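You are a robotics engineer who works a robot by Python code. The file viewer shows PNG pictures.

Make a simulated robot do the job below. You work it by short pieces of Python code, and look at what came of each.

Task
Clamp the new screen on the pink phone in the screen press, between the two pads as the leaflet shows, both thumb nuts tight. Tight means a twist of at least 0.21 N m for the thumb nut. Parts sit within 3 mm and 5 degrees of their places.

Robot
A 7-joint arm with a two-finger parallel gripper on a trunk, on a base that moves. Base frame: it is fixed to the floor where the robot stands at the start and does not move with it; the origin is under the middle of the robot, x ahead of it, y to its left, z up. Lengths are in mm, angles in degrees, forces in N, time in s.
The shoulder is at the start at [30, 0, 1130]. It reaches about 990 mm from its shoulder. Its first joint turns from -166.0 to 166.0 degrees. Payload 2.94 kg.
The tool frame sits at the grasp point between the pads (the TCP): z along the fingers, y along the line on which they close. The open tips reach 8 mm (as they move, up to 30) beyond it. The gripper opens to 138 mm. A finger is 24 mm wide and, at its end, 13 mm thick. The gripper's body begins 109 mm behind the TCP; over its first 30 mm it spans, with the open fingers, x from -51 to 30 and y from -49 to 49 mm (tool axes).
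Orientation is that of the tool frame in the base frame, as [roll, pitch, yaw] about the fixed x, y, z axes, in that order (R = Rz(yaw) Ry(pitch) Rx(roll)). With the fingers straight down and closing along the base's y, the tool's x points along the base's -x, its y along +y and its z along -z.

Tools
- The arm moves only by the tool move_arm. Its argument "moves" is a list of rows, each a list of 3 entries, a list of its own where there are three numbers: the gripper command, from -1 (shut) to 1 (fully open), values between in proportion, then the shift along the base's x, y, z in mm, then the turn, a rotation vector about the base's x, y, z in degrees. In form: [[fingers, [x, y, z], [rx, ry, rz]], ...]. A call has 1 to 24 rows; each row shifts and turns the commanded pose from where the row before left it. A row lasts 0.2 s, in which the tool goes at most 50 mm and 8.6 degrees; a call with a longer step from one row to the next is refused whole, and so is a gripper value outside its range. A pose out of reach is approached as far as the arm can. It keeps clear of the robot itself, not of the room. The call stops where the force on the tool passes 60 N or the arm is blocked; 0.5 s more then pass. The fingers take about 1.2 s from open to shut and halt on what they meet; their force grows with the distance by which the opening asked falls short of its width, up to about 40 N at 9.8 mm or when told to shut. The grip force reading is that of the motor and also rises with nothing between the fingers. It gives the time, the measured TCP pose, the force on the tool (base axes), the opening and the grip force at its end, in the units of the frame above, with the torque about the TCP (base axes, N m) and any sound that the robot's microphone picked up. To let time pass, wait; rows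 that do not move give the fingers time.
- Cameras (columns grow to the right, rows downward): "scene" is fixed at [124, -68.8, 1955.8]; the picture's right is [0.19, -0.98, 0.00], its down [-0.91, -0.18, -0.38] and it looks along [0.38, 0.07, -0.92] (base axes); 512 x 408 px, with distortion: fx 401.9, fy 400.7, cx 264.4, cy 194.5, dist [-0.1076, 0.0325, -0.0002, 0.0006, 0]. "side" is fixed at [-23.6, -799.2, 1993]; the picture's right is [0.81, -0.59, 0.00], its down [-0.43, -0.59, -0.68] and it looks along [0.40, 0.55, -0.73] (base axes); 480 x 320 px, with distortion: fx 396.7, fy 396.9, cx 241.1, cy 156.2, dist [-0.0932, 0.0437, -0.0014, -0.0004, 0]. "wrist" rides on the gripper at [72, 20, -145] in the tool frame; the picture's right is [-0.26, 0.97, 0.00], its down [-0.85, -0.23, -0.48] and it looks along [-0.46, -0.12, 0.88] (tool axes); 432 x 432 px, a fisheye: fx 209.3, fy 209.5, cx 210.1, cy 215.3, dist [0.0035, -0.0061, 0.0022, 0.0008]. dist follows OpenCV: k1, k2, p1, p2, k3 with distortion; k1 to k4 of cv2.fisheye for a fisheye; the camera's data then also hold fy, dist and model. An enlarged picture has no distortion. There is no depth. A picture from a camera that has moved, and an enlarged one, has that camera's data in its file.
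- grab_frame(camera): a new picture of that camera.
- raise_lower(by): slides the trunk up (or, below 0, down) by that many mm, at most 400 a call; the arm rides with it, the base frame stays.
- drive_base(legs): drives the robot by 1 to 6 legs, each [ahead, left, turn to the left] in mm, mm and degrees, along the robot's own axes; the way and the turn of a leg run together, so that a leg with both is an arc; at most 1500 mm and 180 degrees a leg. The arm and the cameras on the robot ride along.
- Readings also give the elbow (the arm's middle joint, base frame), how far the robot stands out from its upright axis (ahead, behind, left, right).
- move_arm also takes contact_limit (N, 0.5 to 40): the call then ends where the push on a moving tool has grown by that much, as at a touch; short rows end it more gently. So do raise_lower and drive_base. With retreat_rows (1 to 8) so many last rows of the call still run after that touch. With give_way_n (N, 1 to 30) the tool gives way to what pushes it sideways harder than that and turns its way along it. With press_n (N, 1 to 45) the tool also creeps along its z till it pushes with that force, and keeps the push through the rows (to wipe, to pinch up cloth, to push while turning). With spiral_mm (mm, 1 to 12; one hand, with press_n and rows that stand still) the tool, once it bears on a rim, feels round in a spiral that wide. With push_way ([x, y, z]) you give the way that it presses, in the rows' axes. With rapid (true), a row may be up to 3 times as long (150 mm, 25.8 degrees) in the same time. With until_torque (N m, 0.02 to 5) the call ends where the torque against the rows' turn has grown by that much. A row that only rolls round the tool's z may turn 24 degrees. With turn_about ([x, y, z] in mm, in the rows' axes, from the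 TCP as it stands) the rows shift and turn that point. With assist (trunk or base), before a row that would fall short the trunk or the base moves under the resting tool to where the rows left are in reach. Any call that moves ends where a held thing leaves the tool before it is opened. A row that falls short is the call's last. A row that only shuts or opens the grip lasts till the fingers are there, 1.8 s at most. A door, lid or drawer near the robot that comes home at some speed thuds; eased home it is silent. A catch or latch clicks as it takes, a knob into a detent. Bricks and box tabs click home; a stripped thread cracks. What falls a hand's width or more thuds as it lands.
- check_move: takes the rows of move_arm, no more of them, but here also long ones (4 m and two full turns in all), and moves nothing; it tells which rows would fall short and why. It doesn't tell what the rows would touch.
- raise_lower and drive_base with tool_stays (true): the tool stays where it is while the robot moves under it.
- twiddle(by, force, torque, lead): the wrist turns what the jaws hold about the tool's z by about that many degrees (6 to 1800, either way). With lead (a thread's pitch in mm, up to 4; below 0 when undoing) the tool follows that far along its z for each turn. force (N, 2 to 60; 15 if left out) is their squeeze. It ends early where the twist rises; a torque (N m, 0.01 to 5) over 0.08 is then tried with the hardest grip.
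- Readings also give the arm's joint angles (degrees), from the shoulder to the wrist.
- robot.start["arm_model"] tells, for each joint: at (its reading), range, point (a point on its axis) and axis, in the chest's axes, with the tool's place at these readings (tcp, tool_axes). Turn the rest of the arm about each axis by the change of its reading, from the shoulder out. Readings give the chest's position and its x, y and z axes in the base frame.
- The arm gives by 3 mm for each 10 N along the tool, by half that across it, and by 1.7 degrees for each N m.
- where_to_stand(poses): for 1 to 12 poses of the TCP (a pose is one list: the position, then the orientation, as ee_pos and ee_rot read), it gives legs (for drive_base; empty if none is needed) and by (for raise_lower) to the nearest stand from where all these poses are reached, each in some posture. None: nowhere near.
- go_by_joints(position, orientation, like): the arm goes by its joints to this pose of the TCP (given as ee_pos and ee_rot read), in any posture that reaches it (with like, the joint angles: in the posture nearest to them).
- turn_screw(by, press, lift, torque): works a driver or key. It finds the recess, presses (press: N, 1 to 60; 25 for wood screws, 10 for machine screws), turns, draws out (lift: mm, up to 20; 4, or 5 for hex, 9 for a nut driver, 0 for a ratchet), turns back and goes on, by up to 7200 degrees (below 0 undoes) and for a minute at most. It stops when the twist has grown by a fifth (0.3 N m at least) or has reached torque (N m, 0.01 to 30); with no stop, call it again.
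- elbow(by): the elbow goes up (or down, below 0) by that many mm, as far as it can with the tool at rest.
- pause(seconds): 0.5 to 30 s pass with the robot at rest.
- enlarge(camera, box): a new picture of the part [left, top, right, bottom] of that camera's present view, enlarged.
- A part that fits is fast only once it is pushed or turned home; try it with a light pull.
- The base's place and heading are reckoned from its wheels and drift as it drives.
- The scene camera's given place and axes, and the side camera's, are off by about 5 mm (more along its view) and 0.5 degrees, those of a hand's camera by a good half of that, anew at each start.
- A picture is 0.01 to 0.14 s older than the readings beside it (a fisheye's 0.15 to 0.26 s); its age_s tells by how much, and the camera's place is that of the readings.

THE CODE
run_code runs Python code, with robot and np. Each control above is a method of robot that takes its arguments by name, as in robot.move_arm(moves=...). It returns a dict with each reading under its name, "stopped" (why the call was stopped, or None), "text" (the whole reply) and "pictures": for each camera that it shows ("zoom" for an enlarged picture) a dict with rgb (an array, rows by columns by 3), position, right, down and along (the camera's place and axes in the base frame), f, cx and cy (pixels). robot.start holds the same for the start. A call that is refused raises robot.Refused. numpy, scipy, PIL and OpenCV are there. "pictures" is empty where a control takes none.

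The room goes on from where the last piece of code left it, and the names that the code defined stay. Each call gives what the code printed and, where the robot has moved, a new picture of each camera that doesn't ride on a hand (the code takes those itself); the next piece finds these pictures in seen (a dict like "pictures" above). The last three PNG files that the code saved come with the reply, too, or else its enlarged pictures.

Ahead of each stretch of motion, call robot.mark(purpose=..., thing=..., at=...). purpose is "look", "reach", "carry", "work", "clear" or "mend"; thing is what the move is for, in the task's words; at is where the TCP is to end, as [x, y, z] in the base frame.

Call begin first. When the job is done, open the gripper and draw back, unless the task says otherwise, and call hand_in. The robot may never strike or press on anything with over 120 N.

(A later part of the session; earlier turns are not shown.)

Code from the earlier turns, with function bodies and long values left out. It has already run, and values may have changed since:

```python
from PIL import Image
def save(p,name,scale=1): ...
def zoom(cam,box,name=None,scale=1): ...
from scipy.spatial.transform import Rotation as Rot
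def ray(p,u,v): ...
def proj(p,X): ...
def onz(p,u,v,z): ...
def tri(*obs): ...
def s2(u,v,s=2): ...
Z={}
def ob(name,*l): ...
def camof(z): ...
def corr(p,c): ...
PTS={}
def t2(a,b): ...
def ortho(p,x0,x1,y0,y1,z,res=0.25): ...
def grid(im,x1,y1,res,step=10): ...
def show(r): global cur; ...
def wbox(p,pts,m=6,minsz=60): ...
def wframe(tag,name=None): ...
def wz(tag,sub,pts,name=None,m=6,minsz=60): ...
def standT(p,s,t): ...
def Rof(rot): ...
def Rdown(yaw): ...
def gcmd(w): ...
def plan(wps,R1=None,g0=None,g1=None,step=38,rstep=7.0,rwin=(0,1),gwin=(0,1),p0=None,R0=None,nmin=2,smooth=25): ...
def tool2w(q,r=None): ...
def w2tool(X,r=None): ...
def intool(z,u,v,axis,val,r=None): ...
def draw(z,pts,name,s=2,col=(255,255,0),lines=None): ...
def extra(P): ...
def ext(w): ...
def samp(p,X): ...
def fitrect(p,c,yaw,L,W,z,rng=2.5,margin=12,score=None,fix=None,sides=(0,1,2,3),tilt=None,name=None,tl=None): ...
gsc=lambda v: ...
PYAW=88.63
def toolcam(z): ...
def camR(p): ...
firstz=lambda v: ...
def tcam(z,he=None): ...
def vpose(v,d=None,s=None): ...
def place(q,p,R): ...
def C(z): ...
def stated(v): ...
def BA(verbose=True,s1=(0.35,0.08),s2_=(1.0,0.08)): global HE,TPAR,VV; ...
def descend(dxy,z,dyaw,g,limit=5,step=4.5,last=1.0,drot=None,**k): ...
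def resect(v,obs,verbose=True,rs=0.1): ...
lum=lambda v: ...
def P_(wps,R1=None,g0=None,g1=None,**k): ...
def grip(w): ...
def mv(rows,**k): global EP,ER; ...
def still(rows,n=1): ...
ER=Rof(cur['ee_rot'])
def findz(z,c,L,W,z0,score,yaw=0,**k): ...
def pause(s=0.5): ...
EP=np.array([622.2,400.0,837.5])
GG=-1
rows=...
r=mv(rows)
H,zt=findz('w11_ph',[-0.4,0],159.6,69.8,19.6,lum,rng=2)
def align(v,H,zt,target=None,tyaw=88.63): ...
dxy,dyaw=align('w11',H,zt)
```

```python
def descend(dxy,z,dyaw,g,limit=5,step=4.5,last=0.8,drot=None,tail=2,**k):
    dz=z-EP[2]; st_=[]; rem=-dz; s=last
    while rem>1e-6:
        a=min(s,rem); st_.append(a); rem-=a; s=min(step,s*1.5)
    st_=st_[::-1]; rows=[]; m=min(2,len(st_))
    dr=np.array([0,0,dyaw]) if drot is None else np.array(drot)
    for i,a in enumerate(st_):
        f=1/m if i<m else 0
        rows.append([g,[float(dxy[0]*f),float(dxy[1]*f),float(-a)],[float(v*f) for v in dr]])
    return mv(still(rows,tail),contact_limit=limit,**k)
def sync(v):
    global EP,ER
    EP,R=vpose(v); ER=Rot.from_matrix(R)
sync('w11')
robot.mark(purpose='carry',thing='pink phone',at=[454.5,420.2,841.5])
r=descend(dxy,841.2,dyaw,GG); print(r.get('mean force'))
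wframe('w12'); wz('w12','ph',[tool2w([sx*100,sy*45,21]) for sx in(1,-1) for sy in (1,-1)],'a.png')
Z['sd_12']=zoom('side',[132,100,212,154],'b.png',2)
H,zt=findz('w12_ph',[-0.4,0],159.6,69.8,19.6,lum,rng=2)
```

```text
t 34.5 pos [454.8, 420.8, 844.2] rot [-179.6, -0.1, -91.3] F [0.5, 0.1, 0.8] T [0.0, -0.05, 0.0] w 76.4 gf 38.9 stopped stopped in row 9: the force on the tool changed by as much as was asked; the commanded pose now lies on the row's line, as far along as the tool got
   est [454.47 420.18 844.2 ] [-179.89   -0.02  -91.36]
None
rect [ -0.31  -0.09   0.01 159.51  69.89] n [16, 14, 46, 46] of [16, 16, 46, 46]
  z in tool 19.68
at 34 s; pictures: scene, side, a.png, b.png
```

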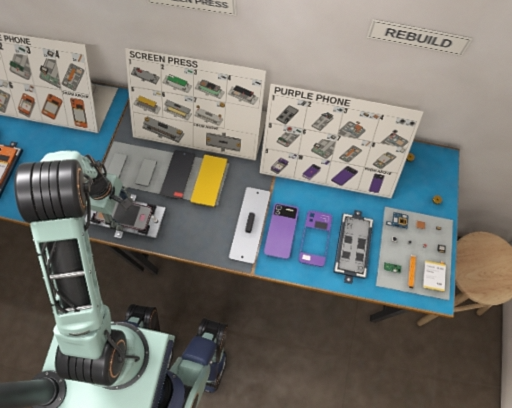

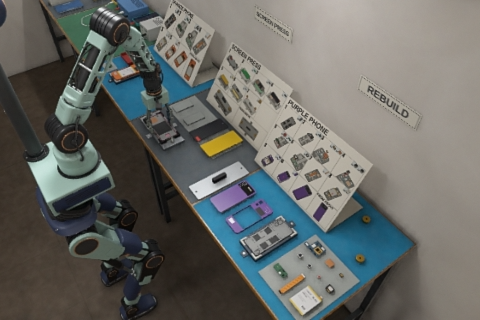

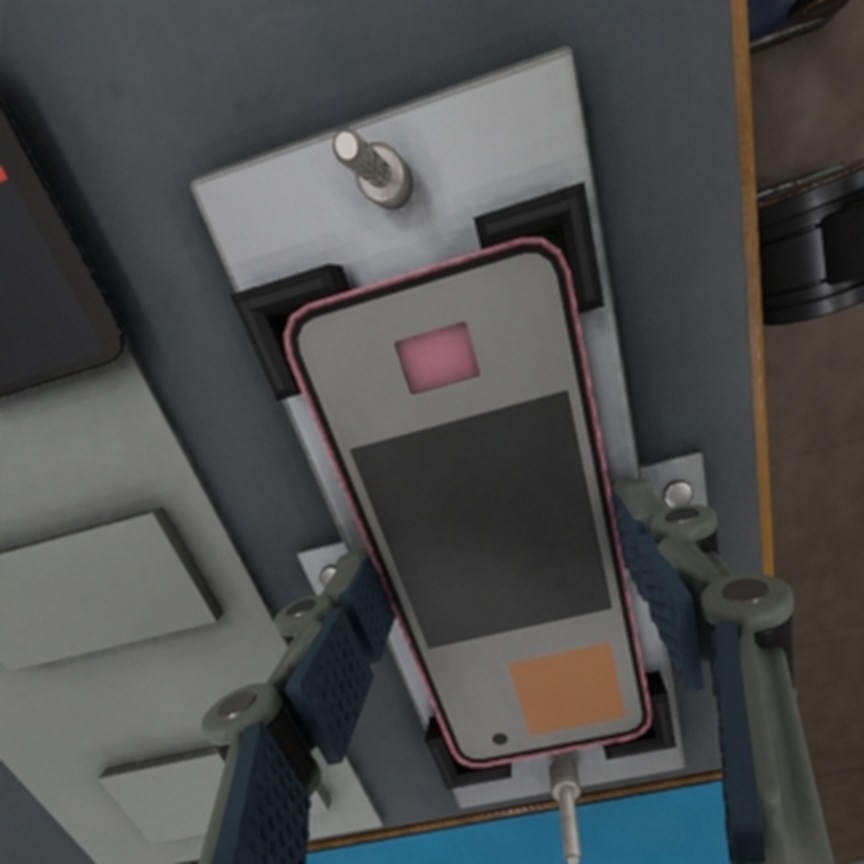

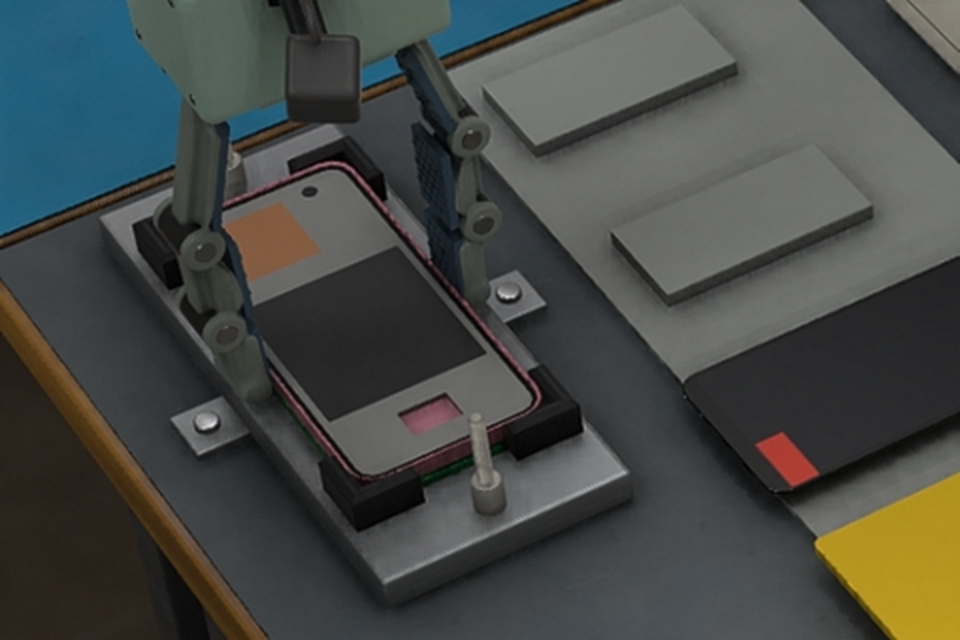

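```python
resect('w12',[('w12_ph','studR',347,146),('w12_ph','cFR',191,185),('w12_ph','cNR',571,46),('w12_ph','boltN',678,493),('w12_ph','cNL',684,767),('w12_ph','cFL',460,809)])
align('w12',H,zt)
ysc=lambda v: (v[:,0]+v[:,1])/2-v[:,2]
zs=PTS['tab1'][2]
for z in['sc_sy','w0_sy','w4_s','w8_ph']:
    fitrect(C(z),[619.3,295.3],-1.35,162.5,72.5,zs,rng=2,name='a.png' if z=='w4_s' else None)
Image.fromarray(grid(ortho(C('w4_s'),525,715,240,345,zs,0.2),715,345,0.2)).save('b.png')
Image.fromarray(grid(ortho(C('sc_sy'),525,715,240,345,zs,0.2),715,345,0.2)).save('c.png')
```

```text
w12 offset [-0.67 -0.69  0.22  0.04  0.02 -0.05] pose [454.13 420.11 844.42] stated [-0.54 -1.9   0.7  -0.07  0.07  0.08] res [-0.1 -0.3  0.  -1.5 -0.6  1.2  0.5  0.7  0.1  0.3  0.4 -0.6]
part at [454.36 420.4  824.75] yaw 88.64368085110753 tool tilt [ 0.38 -0.07] -> shift [0.24 0.1 ] turn -0.01368085110753725
rect [619.01 295.62  -1.45 162.09  73.08] n [11, 17, 47, 28] of [17, 17, 47, 47]
rect [618.53 295.45  -1.34 161.58  72.92] n [16, 13, 46, 43] of [17, 17, 46, 46]
rect [618.78 295.68  -1.43 161.93  72.73] n [15, 12, 42, 43] of [17, 17, 47, 47]
rect [618.56 295.32  -1.31 161.29  71.79] n [7, 16, 18, 41] of [16, 16, 46, 46]
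at 34 s; pictures: a.png, b.png, c.png
```

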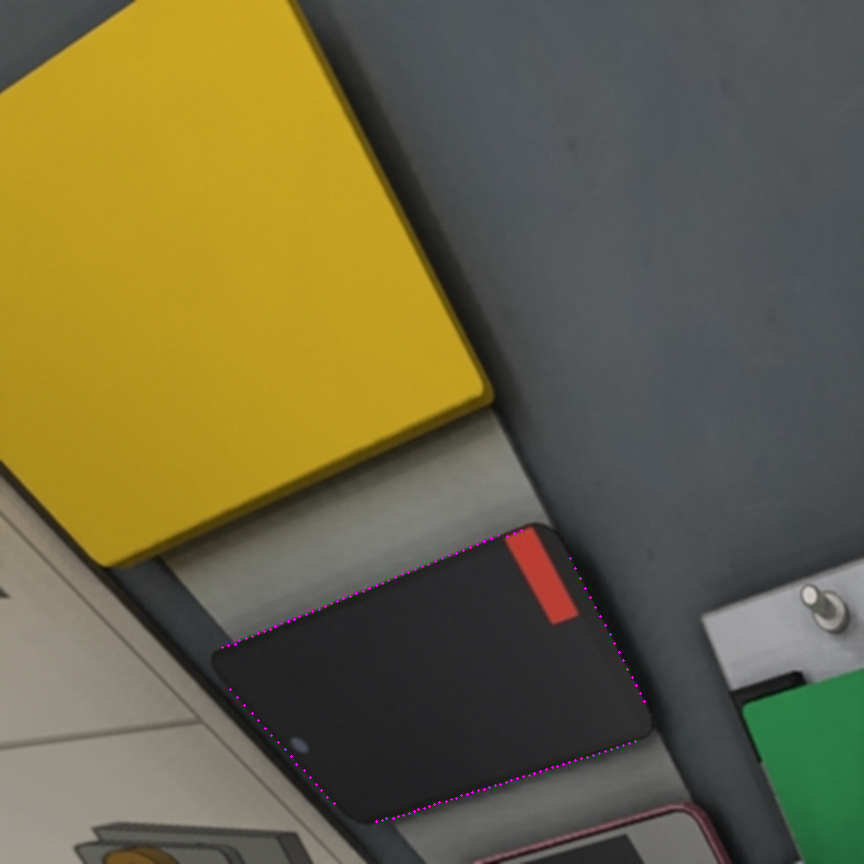

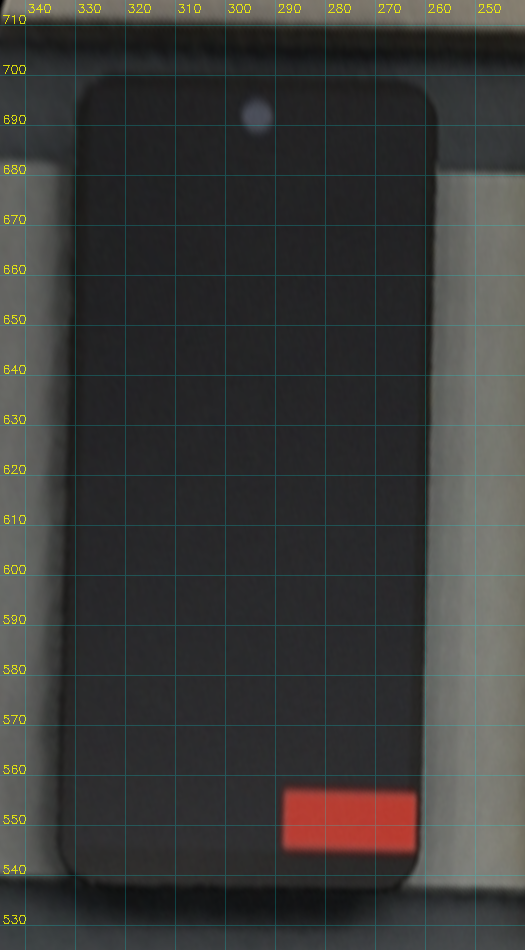

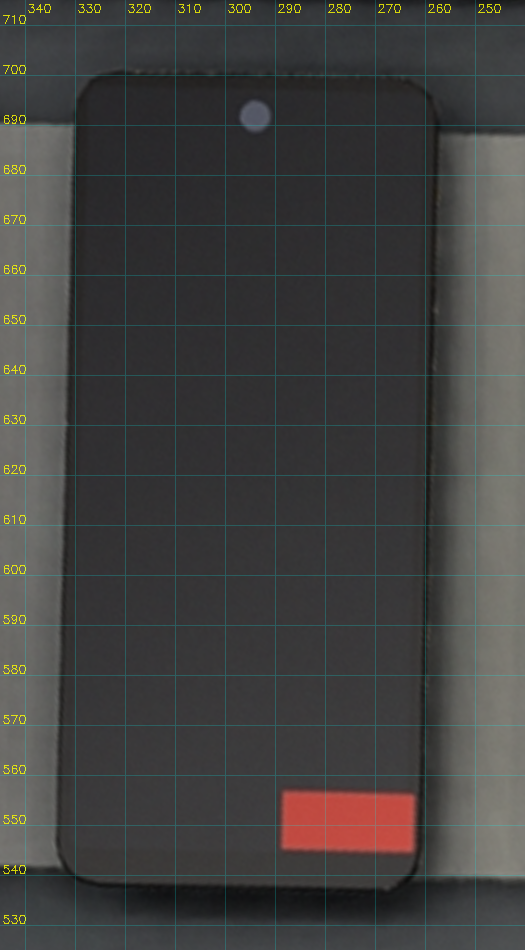

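```python
sync('w12'); ER=Rdown(-91.37)
robot.mark(purpose='clear',thing='pink phone',at=[454.1,420.1,844.4])
grip(87)
robot.mark(purpose='reach',thing='new screen',at=[618.8,295.6,837.4])
rows=still(P_([[454.5,420,892],[618.8,295.6,888],[618.8,295.6,837.4]],Rdown(178.64),gcmd(87),step=36,rwin=(0.1,0.82),smooth=35,rstep=8.3),2)
print(len(rows)); r=mv(rows)
wframe('w13'); wz('w13','s',[tool2w([sx*85,sy*40,25]) for sx in(1,-1) for sy in (1,-1)],'a.png')
Z['sd_13']=zoom('side',[132,100,212,154],'b.png',2)
Z['sc_13']=zoom('scene',[82,178,172,250],'c.png',2)
H,zt=findz('w13_s',[0,0],162,72.6,25.1,None,rng=2)
```

```text
t 35.0 pos [454.8, 420.8, 844.2] rot [180.0, -0.2, -91.3] F [0.0, 0.6, -0.3] T [0.02, 0.0, 0.02] w 86.9 gf 0.0 stopped None
   est [454.13 420.11 844.42] [180.     0.   -91.37]
20
t 39.1 pos [617.5, 296.1, 837.0] rot [179.9, 0.2, 179.1] F [0.8, 0.0, -0.6] T [-0.02, 0.0, 0.04] w 86.9 gf 0.1 stopped None
   est [618.8 295.6 837.4] [180.     0.   178.64]
rect [ -0.04  -0.33   0.36 161.71  72.89] n [17, 16, 45, 44] of [17, 17, 46, 46]
  z in tool 25.45
at 39 s; pictures: scene, side, a.png, b.png, c.png
```

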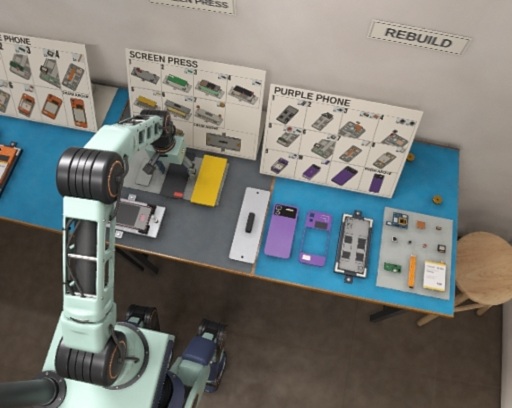

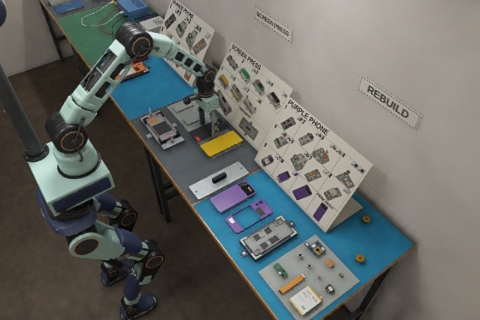

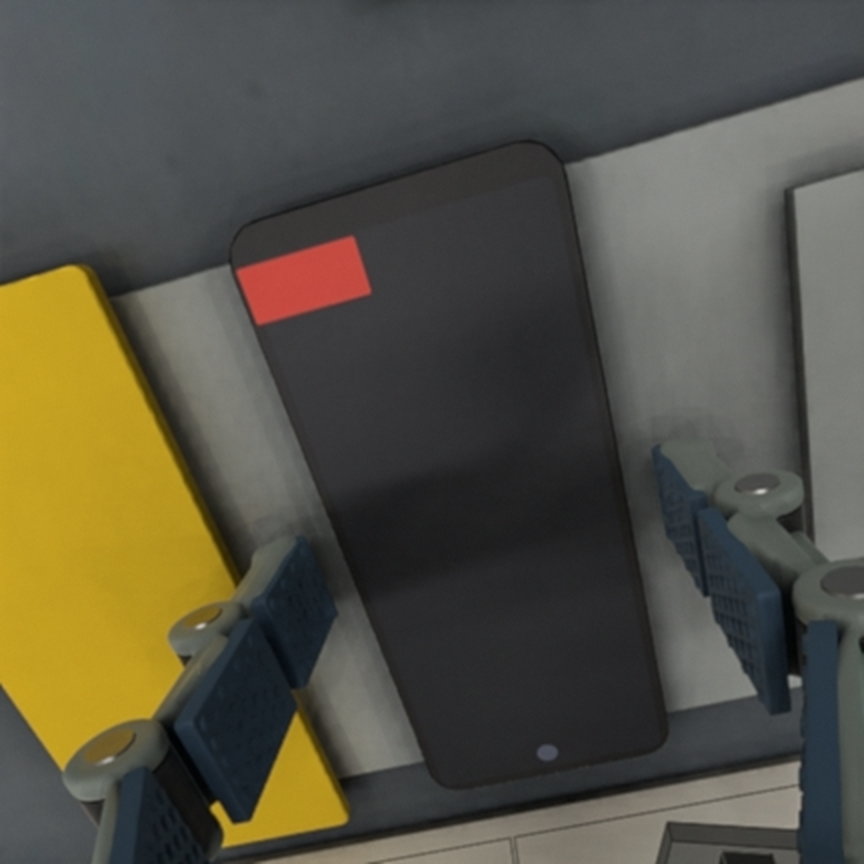

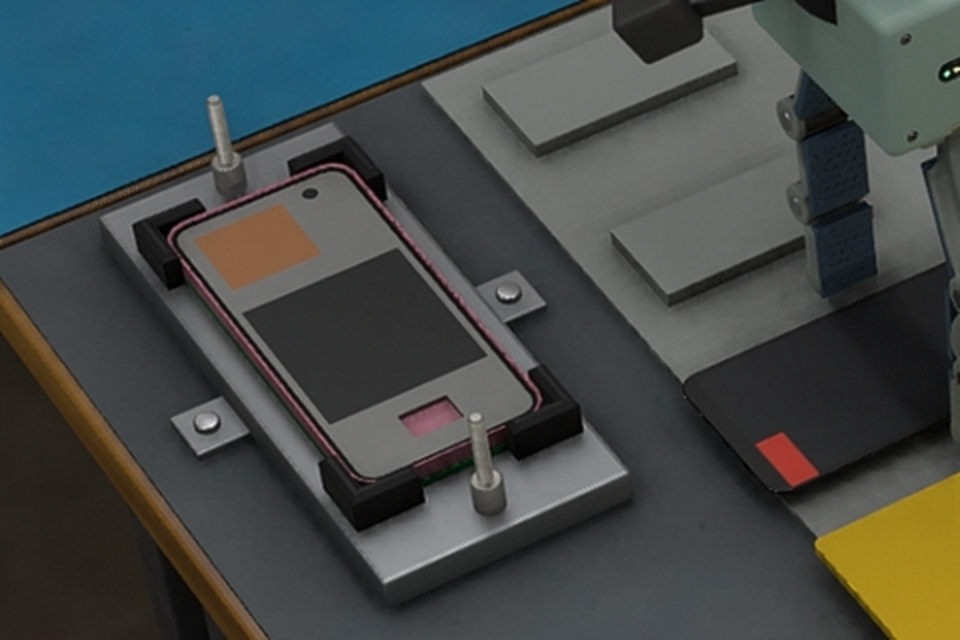

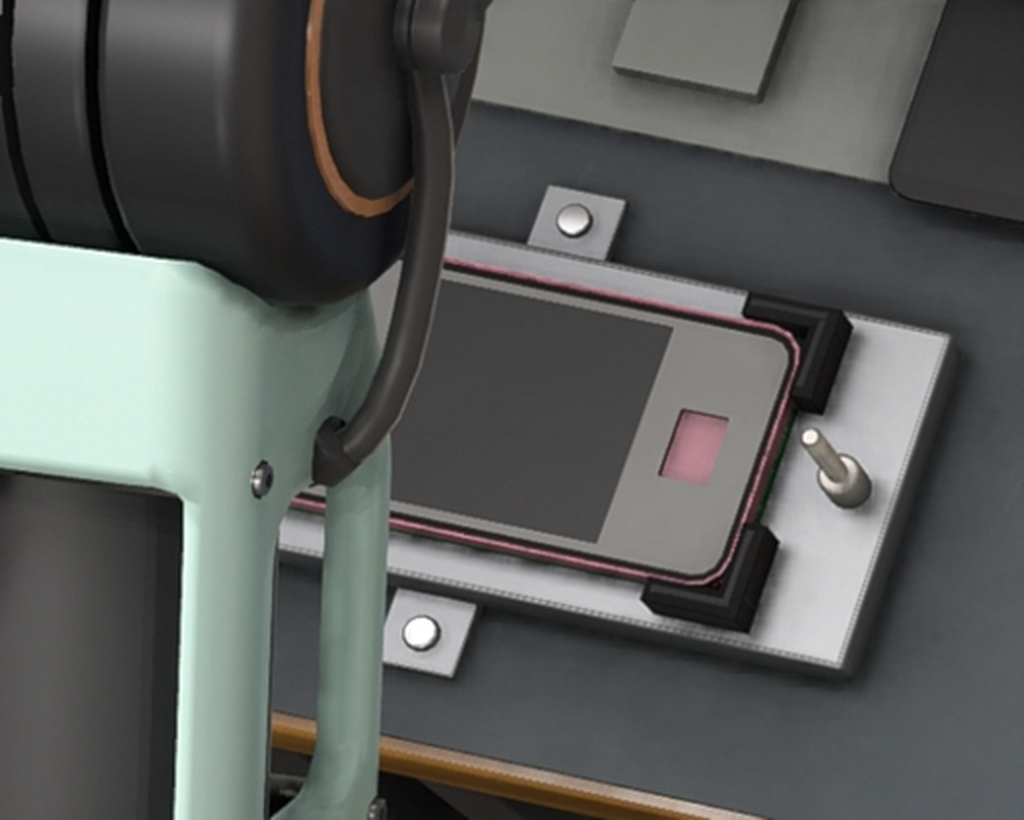

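```python
print(tri((C('sd_13'),*s2(487,355)),(C('sc_13'),*s2(674,326))),tri((C('sd_13'),*s2(331,424)),(C('sc_13'),*s2(597,543))))
for zz in (822.2,823.2): fitrect(C('sd_13'),[454.5,420.5],88.63,159.6,69.8,zz,score=lum,rng=2)
robot.mark(purpose='reach',thing='new screen',at=[618.8,295.3,837.0])
GG=gcmd(65)
mv([[gcmd(87),[0,-0.3,-0.4],[0,0,0]],[GG,[0,0,0],[0,0,0]],[GG,[0,0,0],[0,0,0]]])
wframe('w14'); wz('w14','s',[tool2w([sx*85,sy*40,25]) for sx in(1,-1) for sy in (1,-1)],'a.png')
H,zt=findz('w14_s',[0,0],162,72.6,25.1,None,rng=2)
Z['sd_14']=zoom('side',[172,108,252,162],'b.png',2)
```

```text
(array([485.12, 374.7 , 823.66]), [0.3772220542720398, 0.3772220542720075]) (array([421.6 , 376.31, 822.96]), [0.041328061310784744, 0.041328061310758564])
rect [454.4  422.17  88.63 159.45  69.88] n [16, 14, 46, 46] of [16, 15, 46, 46]
rect [454.   421.13  88.63 159.31  69.83] n [16, 14, 46, 46] of [16, 15, 46, 46]
t 40.2 pos [617.5, 296.2, 837.1] rot [-179.9, 0.1, 178.6] F [0.1, -0.2, 1.6] T [0.0, 0.0, -0.02] w 72.7 gf 27.0 stopped None
   est [618.8 295.3 837. ] [180.     0.   178.64]
rect [ -0.12   0.04  -0.18 161.71  72.89] n [17, 12, 46, 43] of [17, 17, 46, 46]
  z in tool 25.63
at 40 s; pictures: scene, side, a.png, b.png
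```

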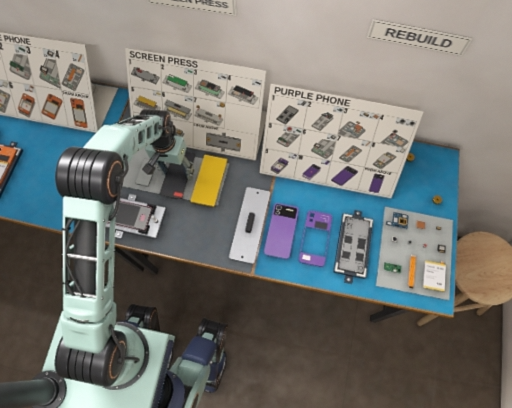

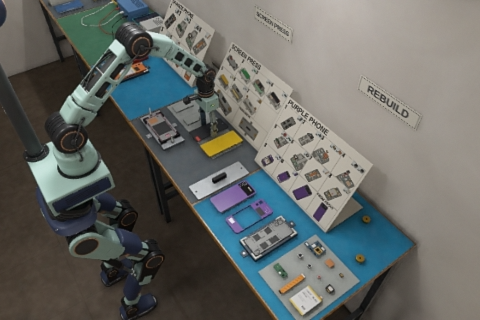

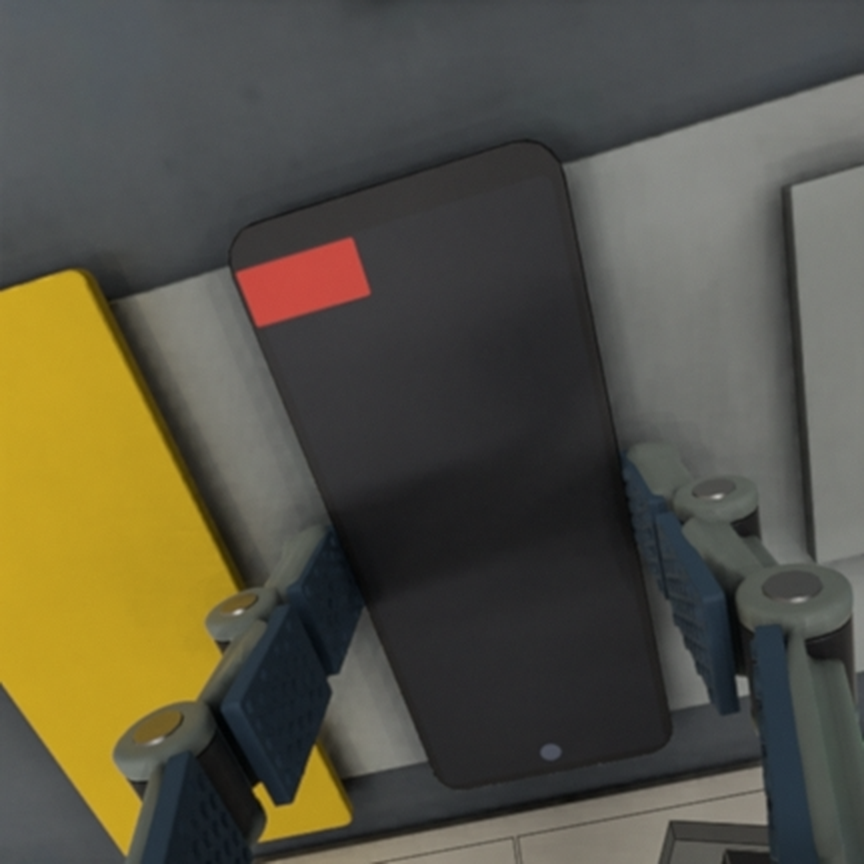

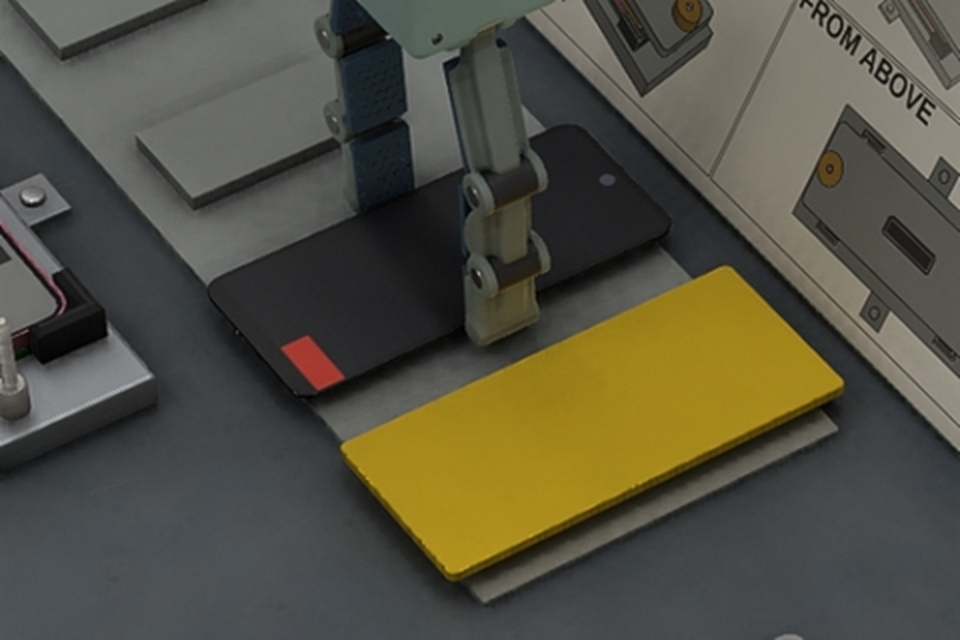

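```python
robot.mark(purpose='carry',thing='new screen',at=[454.6,420.5,853])
pre=[[GG,[0,0,d],[0,0,0]] for d in (1.5,3.5)]
rows=plan([[617,297,902],[454.6,420.4,902],[454.6,420.4,873]],Rdown(PYAW+180),GG,p0=EP+[0,0,5],R0=ER,step=34,rwin=(0.14,0.85),smooth=45,rstep=8)
rows=still(pre+rows,2); print(len(rows)); r=mv(rows)
wframe('w15'); wz('w15','s',[tool2w([sx*100,sy*45,25]) for sx in(1,-1) for sy in (1,-1)],'a.png')
wz('w15','L',[PTS[n] for n in['cFL','cNL','studL']]+[[454,470,812]],'b.png')
wz('w15','R',[PTS[n] for n in['cFR','cNR','studR']]+[[454,370,812]],'c.png')
H,zt=findz('w15_s',[-0.1,0],162,72.6,25.6,None,rng=1.5)
```

```text
23
t 44.9 pos [453.7, 420.5, 873.0] rot [-180.0, -0.1, -91.2] F [0.2, -0.1, -0.8] T [0.01, 0.0, -0.01] w 72.7 gf 27.4 stopped None
   est [454.6 420.4 873. ] [180.     0.   -91.37]
rect [  0.62   0.12  -0.12 162.15  72.45] n [11, 13, 43, 30] of [17, 17, 47, 47]
  z in tool 25.14
at 45 s; pictures: scene, side, a.png, b.png, c.png
```

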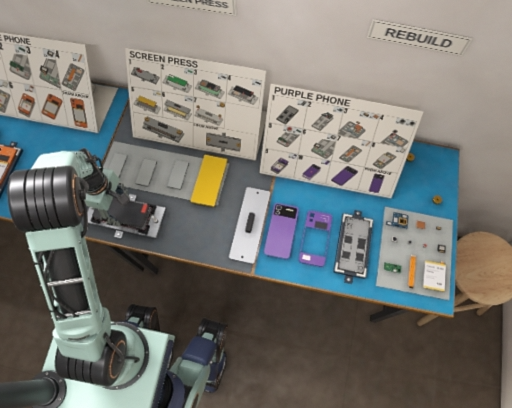

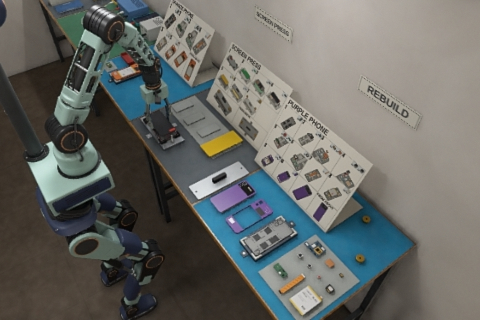

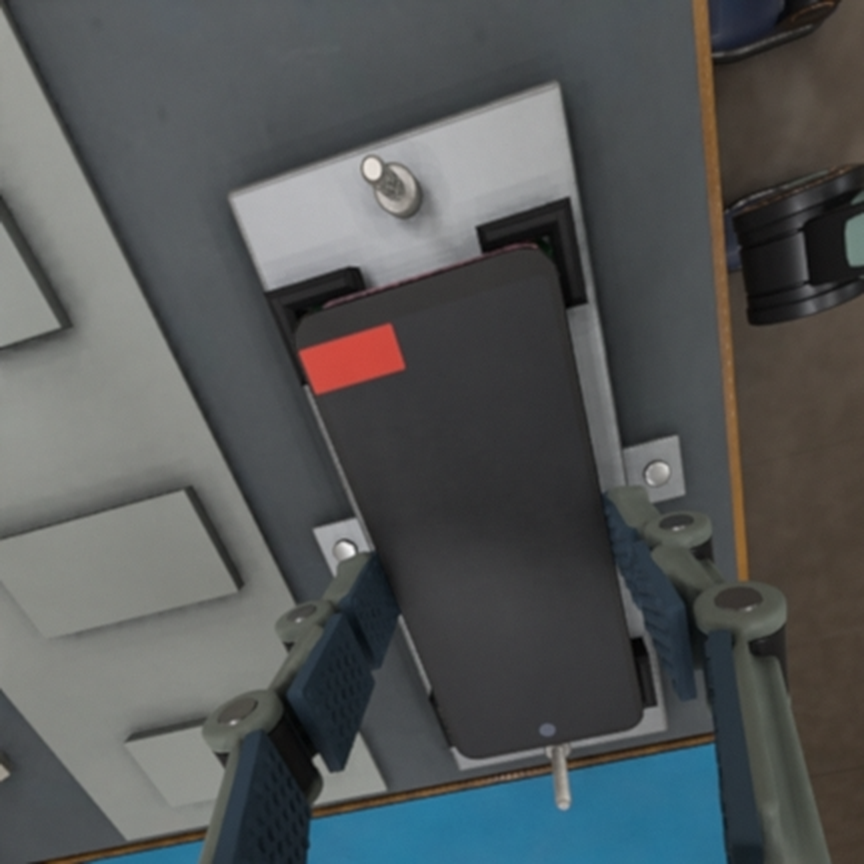

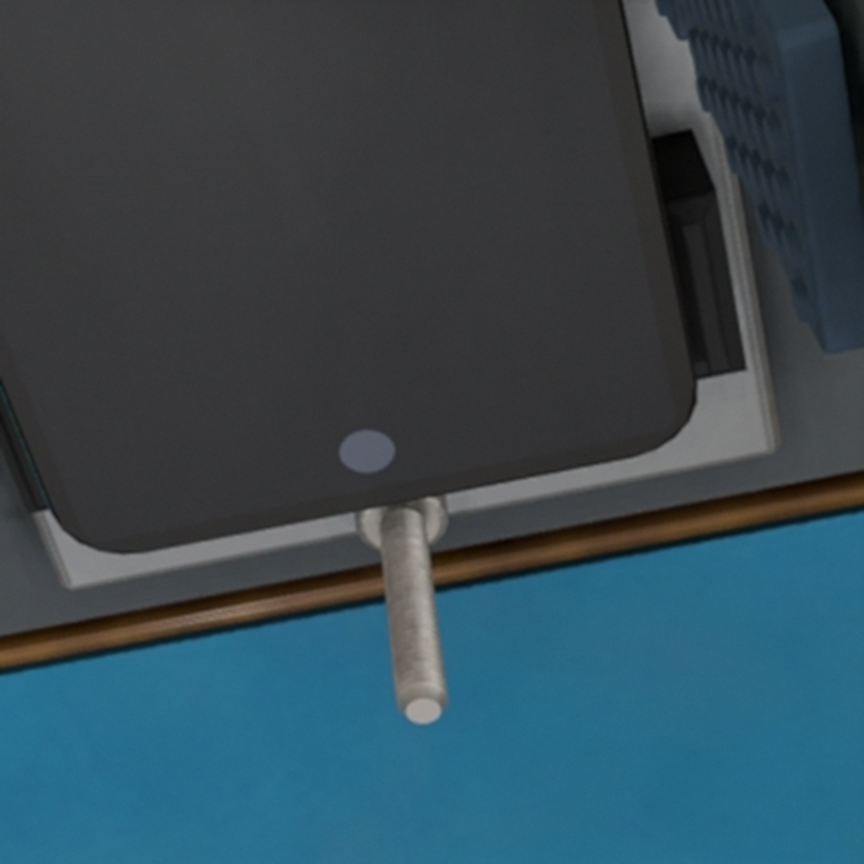

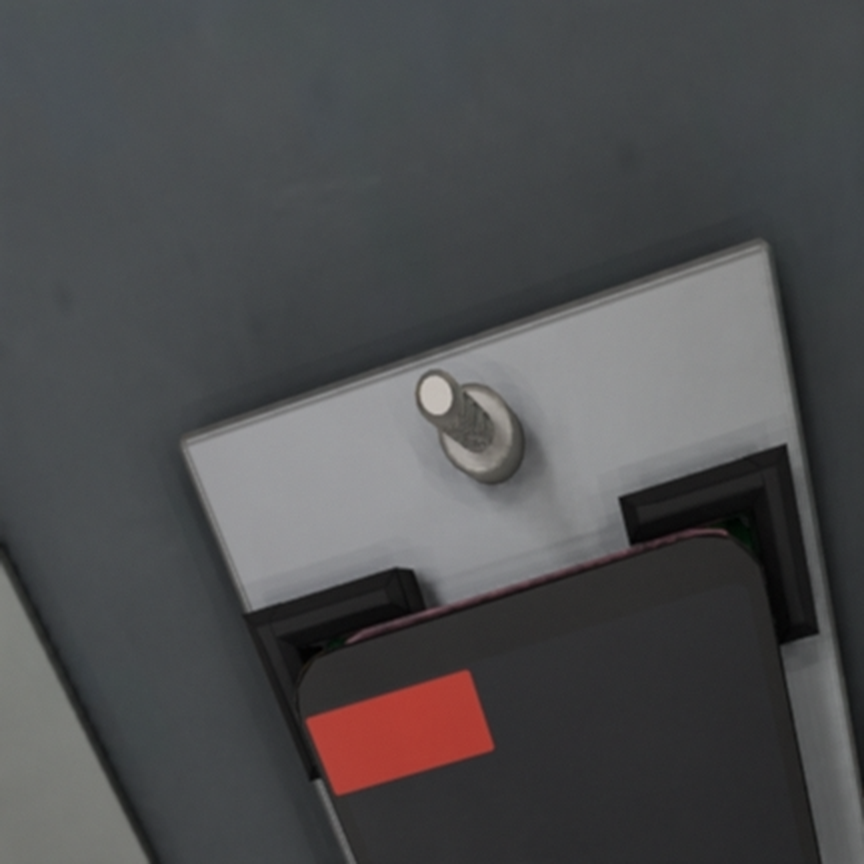

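```python
def tz(z,u,v,zt):
    o,d=ray(tcam(z),*s2(u,v)); return o+d*(zt-o[2])/d[2]
print(tz('w14_s',550,752,25.4),tz('w15_L',367,451,25.4))
print(tz('w14_s',371,293,25.4),tz('w15_R',495,749,25.4),'|',tz('w14_s',258,328,25.4),tz('w15_R',338,796,25.4))
resect('w15',[('w15_L','studL',423,711),('w15_L','cFL',71,588),('w15_L','cNL',779,449),('w15_R','studR',435,395),('w15_R','cFR',181,439),('w15_R','cNR',767,239),('w15_s','boltN',657,472),('w15_s','bolt',344,549)])
H=np.array([-0.1,0.05,-0.15]); zt=25.4
for u,v in [(420,617),(520,585),(640,548)]: 
    X=onz(C('w15_R'),*s2(u,v),824.8); print('rim',X, (X[:2]-[454.4,420.4])@np.array([np.cos(np.radians(88.63)),np.sin(np.radians(88.63))]))
# the same rim while the phone was held, for its distance from the phone's middle
for u,v in [(420,621),(520,588),(640,550)]: print(tz('w11_R',u,v,18.2))
fitrect(C('sc_13'),[454.5,420.5],88.63,159.6,69.8,823.4,score=lum,rng=2,fix=True,sides=(1,2,3),tl=lambda s,t:s==1 or t<-10)
fitrect(C('sd_13'),[454.5,420.5],88.63,159.6,69.8,823.4,score=lum,rng=2)
dxy,dyaw=align('w15',H,zt,target=np.array([454.3,420.5]))
```

```text
[-72.8    0.03  25.4 ] [-72.89   0.25  25.4 ]
[61.87 -8.84 25.4 ] [61.68 -8.9  25.4 ] | [ 61.43 -35.29  25.4 ] [ 61.46 -35.04  25.4 ]
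w15 offset [ 0.31  0.3  -0.25  0.09 -0.08 -0.09] pose [454.01 420.8  872.75] stated [ 1.61 -0.44 -0.45 -0.01  0.04 -0.08] res [ 0.6 -0.1 -0.1 -0.4 -1.1  0.6  0.4 -1.1 -0.   0.2 -1.   0.2  0.8  0.5  1.   1.1]
rim [470.48 337.93 824.8 ] -82.05908362872977
rim [453.04 338.18 824.8 ] -82.22768850376995
rim [432.78 338.66 824.8 ] -82.2378138831894
[ 81.84 -12.54  18.2 ]
[82.08  2.98 18.2 ]
[82.17 20.96 18.2 ]
rect [454.34 421.24  88.62 159.6   69.8 ] n [0, 16, 20, 20] of [0, 16, 20, 20]
rect [453.92 420.92  88.62 159.29  69.82] n [16, 14, 46, 46] of [16, 15, 46, 46]
part at [454.   420.89 847.35] yaw 88.86215453554018 tool tilt [ 0.08 -0.01] -> shift [ 0.3  -0.39] turn -0.2321545355401895
at 45 s; pictures: none, as the robot has not moved
```

```python
sync('w15')
robot.mark(purpose='carry',thing='new screen',at=[454.3,420.5,853.5])
r=descend([0.25,-0.3],853.0,-0.23,GG,limit=3,step=4,last=0.6); print(r.get('mean force'))
wframe('w16'); wz('w16','s',[tool2w([sx*100,sy*45,25]) for sx in(1,-1) for sy in (1,-1)],'a.png')
wz('w16','R',[PTS[n] for n in['cFR','cNR','studR']]+[[454,370,812]],'c.png')
Z['sd_16']=zoom('side',[132,100,212,154],'b.png',2)
```

```text
t 47.1 pos [454.6, 421.4, 854.4] rot [-180.0, 0.0, -91.3] F [-0.3, 0.1, 0.0] T [0.01, -0.03, -0.02] w 72.7 gf 26.8 stopped None
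   est [454.26 420.5  853.  ] [-179.92   -0.01  -91.52]
[0.28, 0.21, -0.55]
at 47 s; pictures: scene, side, a.png, c.png, b.png
```

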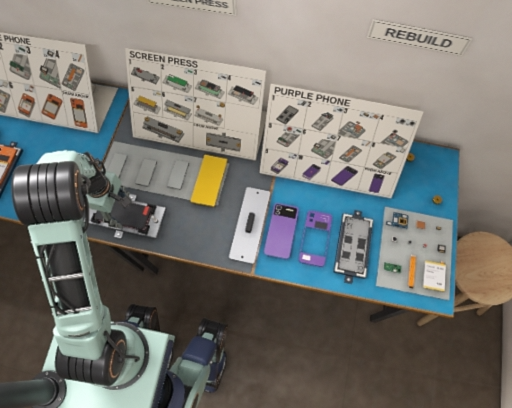

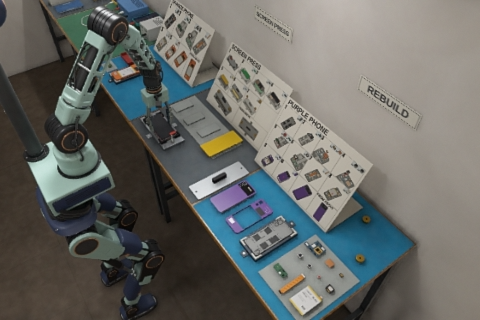

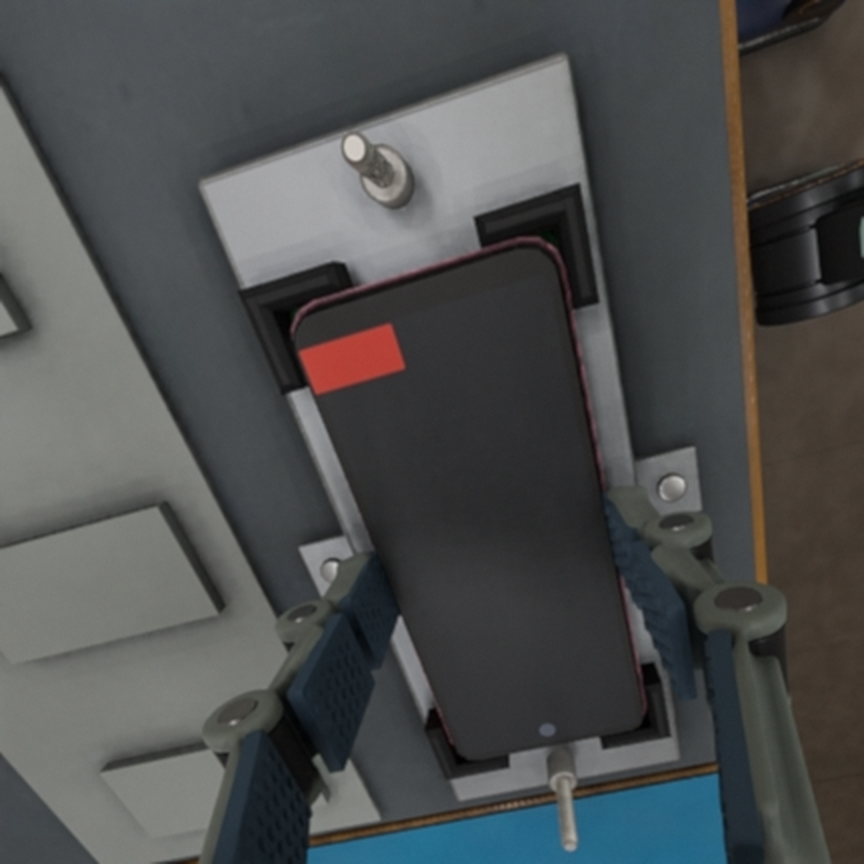

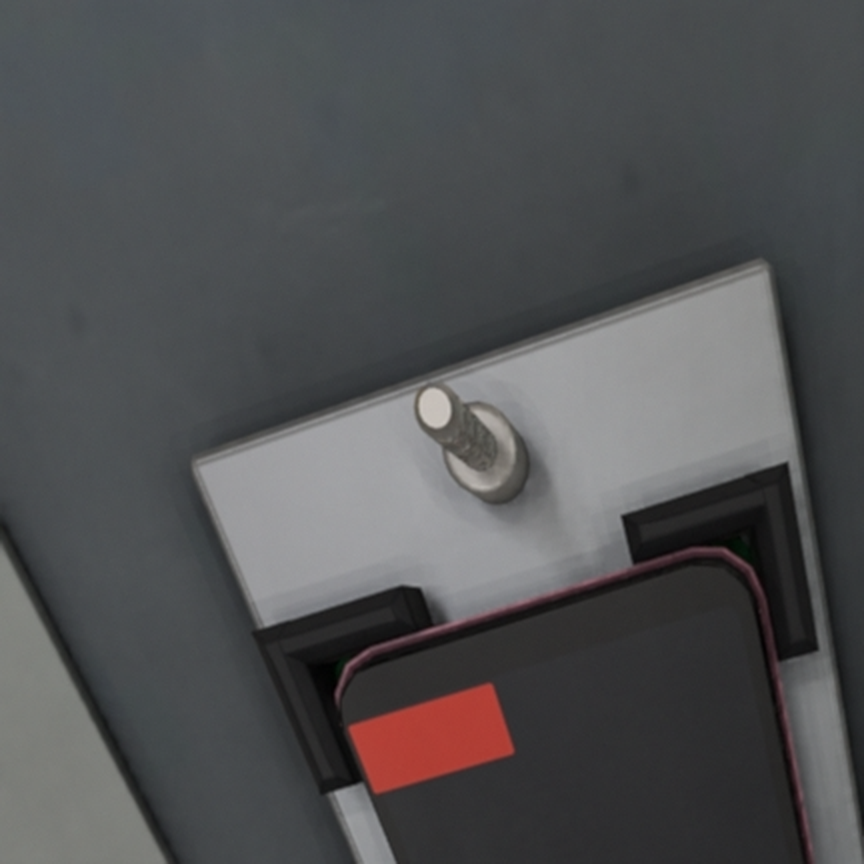

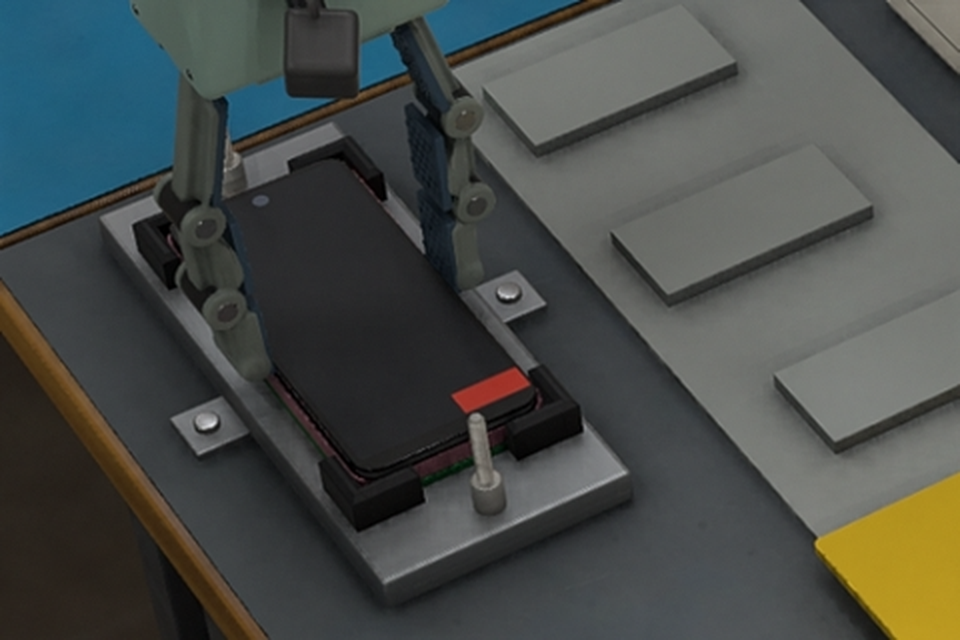

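```python
resect('w16',[('w16_s','studL',570,843),('w16_s','cFL',457,800),('w16_s','cNL',679,759),('w16_R','studR',435,408),('w16_R','cFR',192,461),('w16_R','cNR',768,260),('w16_s','boltN',672,487),('w16_s','bolt',331,569)])
dxy,dyaw=align('w16',H,zt,target=np.array([454.25,420.6]))
psc=lambda v: v[:,0]-v[:,1]
x=fitrect(C('w16_s'),[454.3,420.6],88.63,166.3,76.2,824.4,score=psc,rng=1.2,fix=True,sides=(1,2),tl=lambda s,t:s==1 or t<-20,name='a.png')
for z in ['w12_ph']: fitrect(tcam(z),[-0.33,-0.08],0,166.3,76.2,18.6,score=psc,rng=1.2)
for z in['sc_sy','w0_sy','w4_s']: fitrect(C(z),[616.5,192.7],-1.35,166.3,76.3,813.5,score=ysc,rng=2.5)
```

```text
w16 offset [-0.12 -0.27 -0.27  0.09 -0.05  0.06] pose [454.48 421.13 854.13] stated [ 0.55 -1.17  0.03 -0.06  0.01  0.12] res [-0.2  1.4  0.8 -0.3 -0.2 -0.4  0.2 -0.4  0.  -0.5 -1.   0.6  0.2  0.2  1.6  0.6]
part at [454.45 421.27 828.73] yaw 88.91009484188952 tool tilt [0.05 0.09] -> shift [-0.2  -0.67] turn -0.2800948418895217
rect [453.88 420.48  88.67 166.3   76.2 ] n [0, 18, 18, 0] of [0, 18, 18, 0]
rect [ -0.54  -0.05   0.02 166.8   76.85] n [18, 13, 44, 43] of [18, 18, 48, 48]
rect [616.68 192.83  -1.4  167.31  76.44] n [18, 13, 48, 48] of [18, 18, 48, 48]
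rect [616.17 192.22  -1.33 168.49  76.33] n [18, 18, 49, 49] of [18, 18, 49, 49]
rect [616.92 191.46  -1.38 169.59  76.35] n [5, 18, 49, 13] of [5, 18, 49, 13]
at 47 s; pictures: a.png
```

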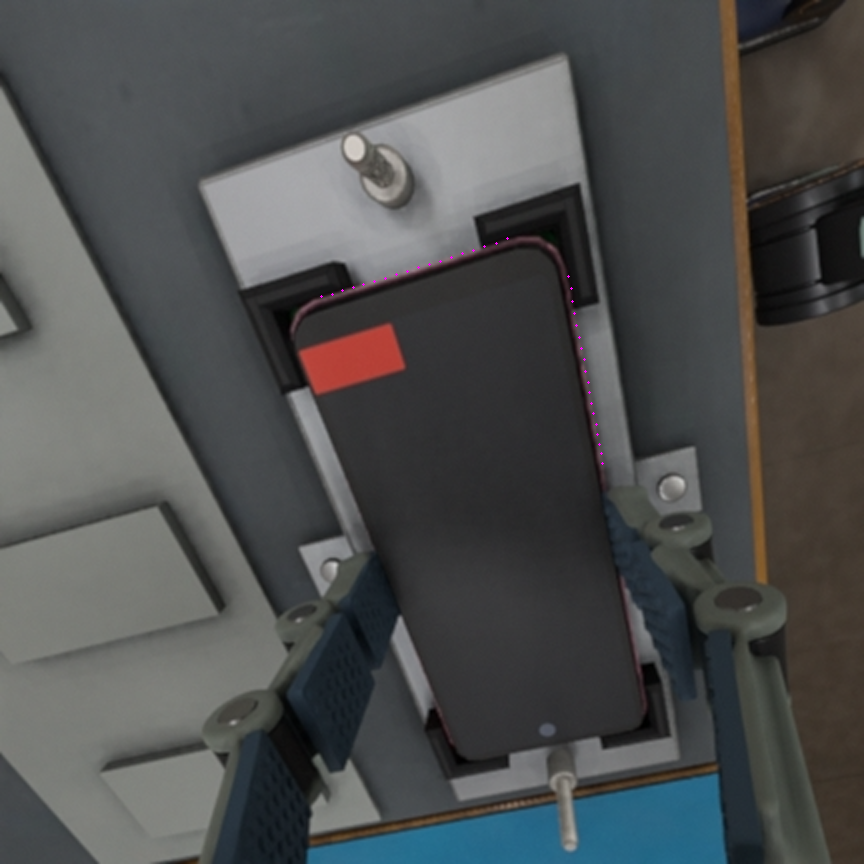

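```python
sync('w16')
r=mv(still([[GG,[-0.25,-0.55,-0.4],[0,0,-0.27]],[GG,[0,0,-0.6],[0,0,0]],[GG,[0,0,-0.5],[0,0,0]]],2),contact_limit=3); print(r.get('mean force'))
wframe('w17'); wz('w17','s',[tool2w([sx*100,sy*45,25]) for sx in(1,-1) for sy in (1,-1)],'a.png')
x=fitrect(tcam('w17_s'),[0.2,0],0,166.8,76.85,EP[2]-824.4,score=psc,rng=1.2,fix=True,sides=(0,2),tl=lambda s,t:s==0 or t>20)
x=fitrect(tcam('w16_s'),[0.2,0],0,166.8,76.85,854.13-824.4,score=psc,rng=1.2,fix=True,sides=(0,2),tl=lambda s,t:s==0 or t>20)
```

```text
t 48.1 pos [454.0, 419.2, 852.3] rot [-180.0, 0.0, -91.5] F [0.0, 0.5, 0.3] T [-0.01, -0.03, 0.0] w 72.7 gf 26.8 stopped stopped in row 2: the force on the tool changed by as much as was asked; the commanded pose now lies on the row's line, as far along as the tool got
   est [454.23 420.58 852.3 ] [-179.95    0.09  -91.51]
None
rect [ -0.14  -0.35  -0.12 166.8   76.85] n [18, 0, 17, 0] of [18, 0, 17, 0]
rect [  0.45   0.2    0.07 166.8   76.85] n [18, 0, 17, 0] of [18, 0, 17, 0]
at 48 s; pictures: scene, side, a.png
```

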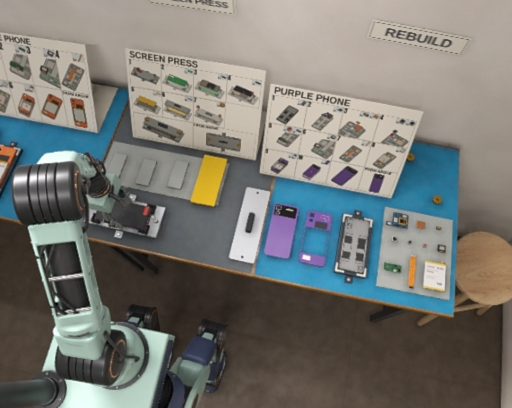

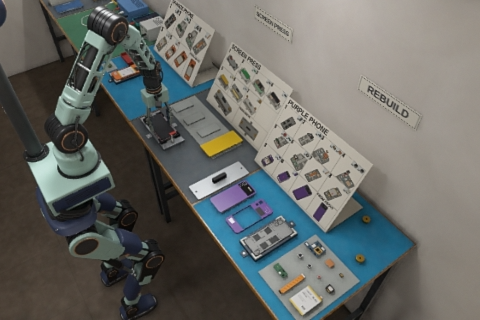

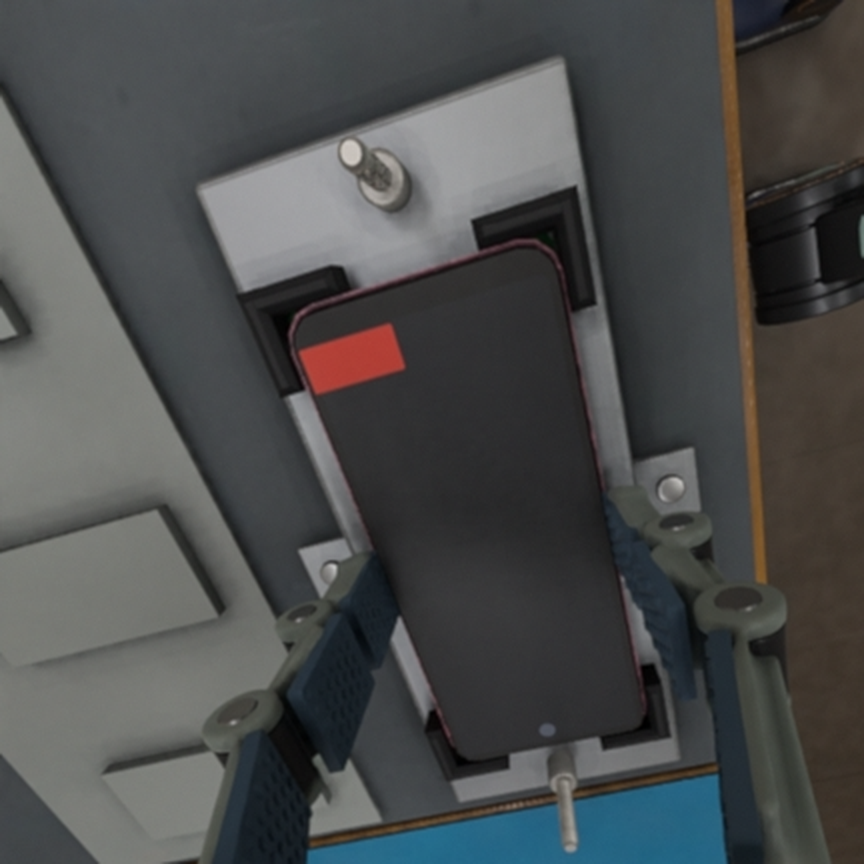

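```python
robot.mark(purpose='clear',thing='new screen',at=[454.2,420.6,853.3])
grip(90)
wframe('w18'); wz('w18','s',[tool2w([sx*100,sy*45,25]) for sx in(1,-1) for sy in (1,-1)],'a.png')
wz('w18','R',[tool2w([84,40,28]),tool2w([84,-40,28]),tool2w([50,0,28])],'c.png')
Z['sd_18']=zoom('side',[132,100,212,154],'b.png',2)
```

```text
t 48.6 pos [454.0, 419.2, 852.3] rot [-180.0, 0.0, -91.5] F [-0.4, 0.6, -1.1] T [0.03, 0.02, 0.0] w 90.0 gf 0.1 stopped None
   est [454.23 420.58 852.3 ] [-179.95    0.09  -91.51]
at 49 s; pictures: scene, side, a.png, c.png, b.png
```

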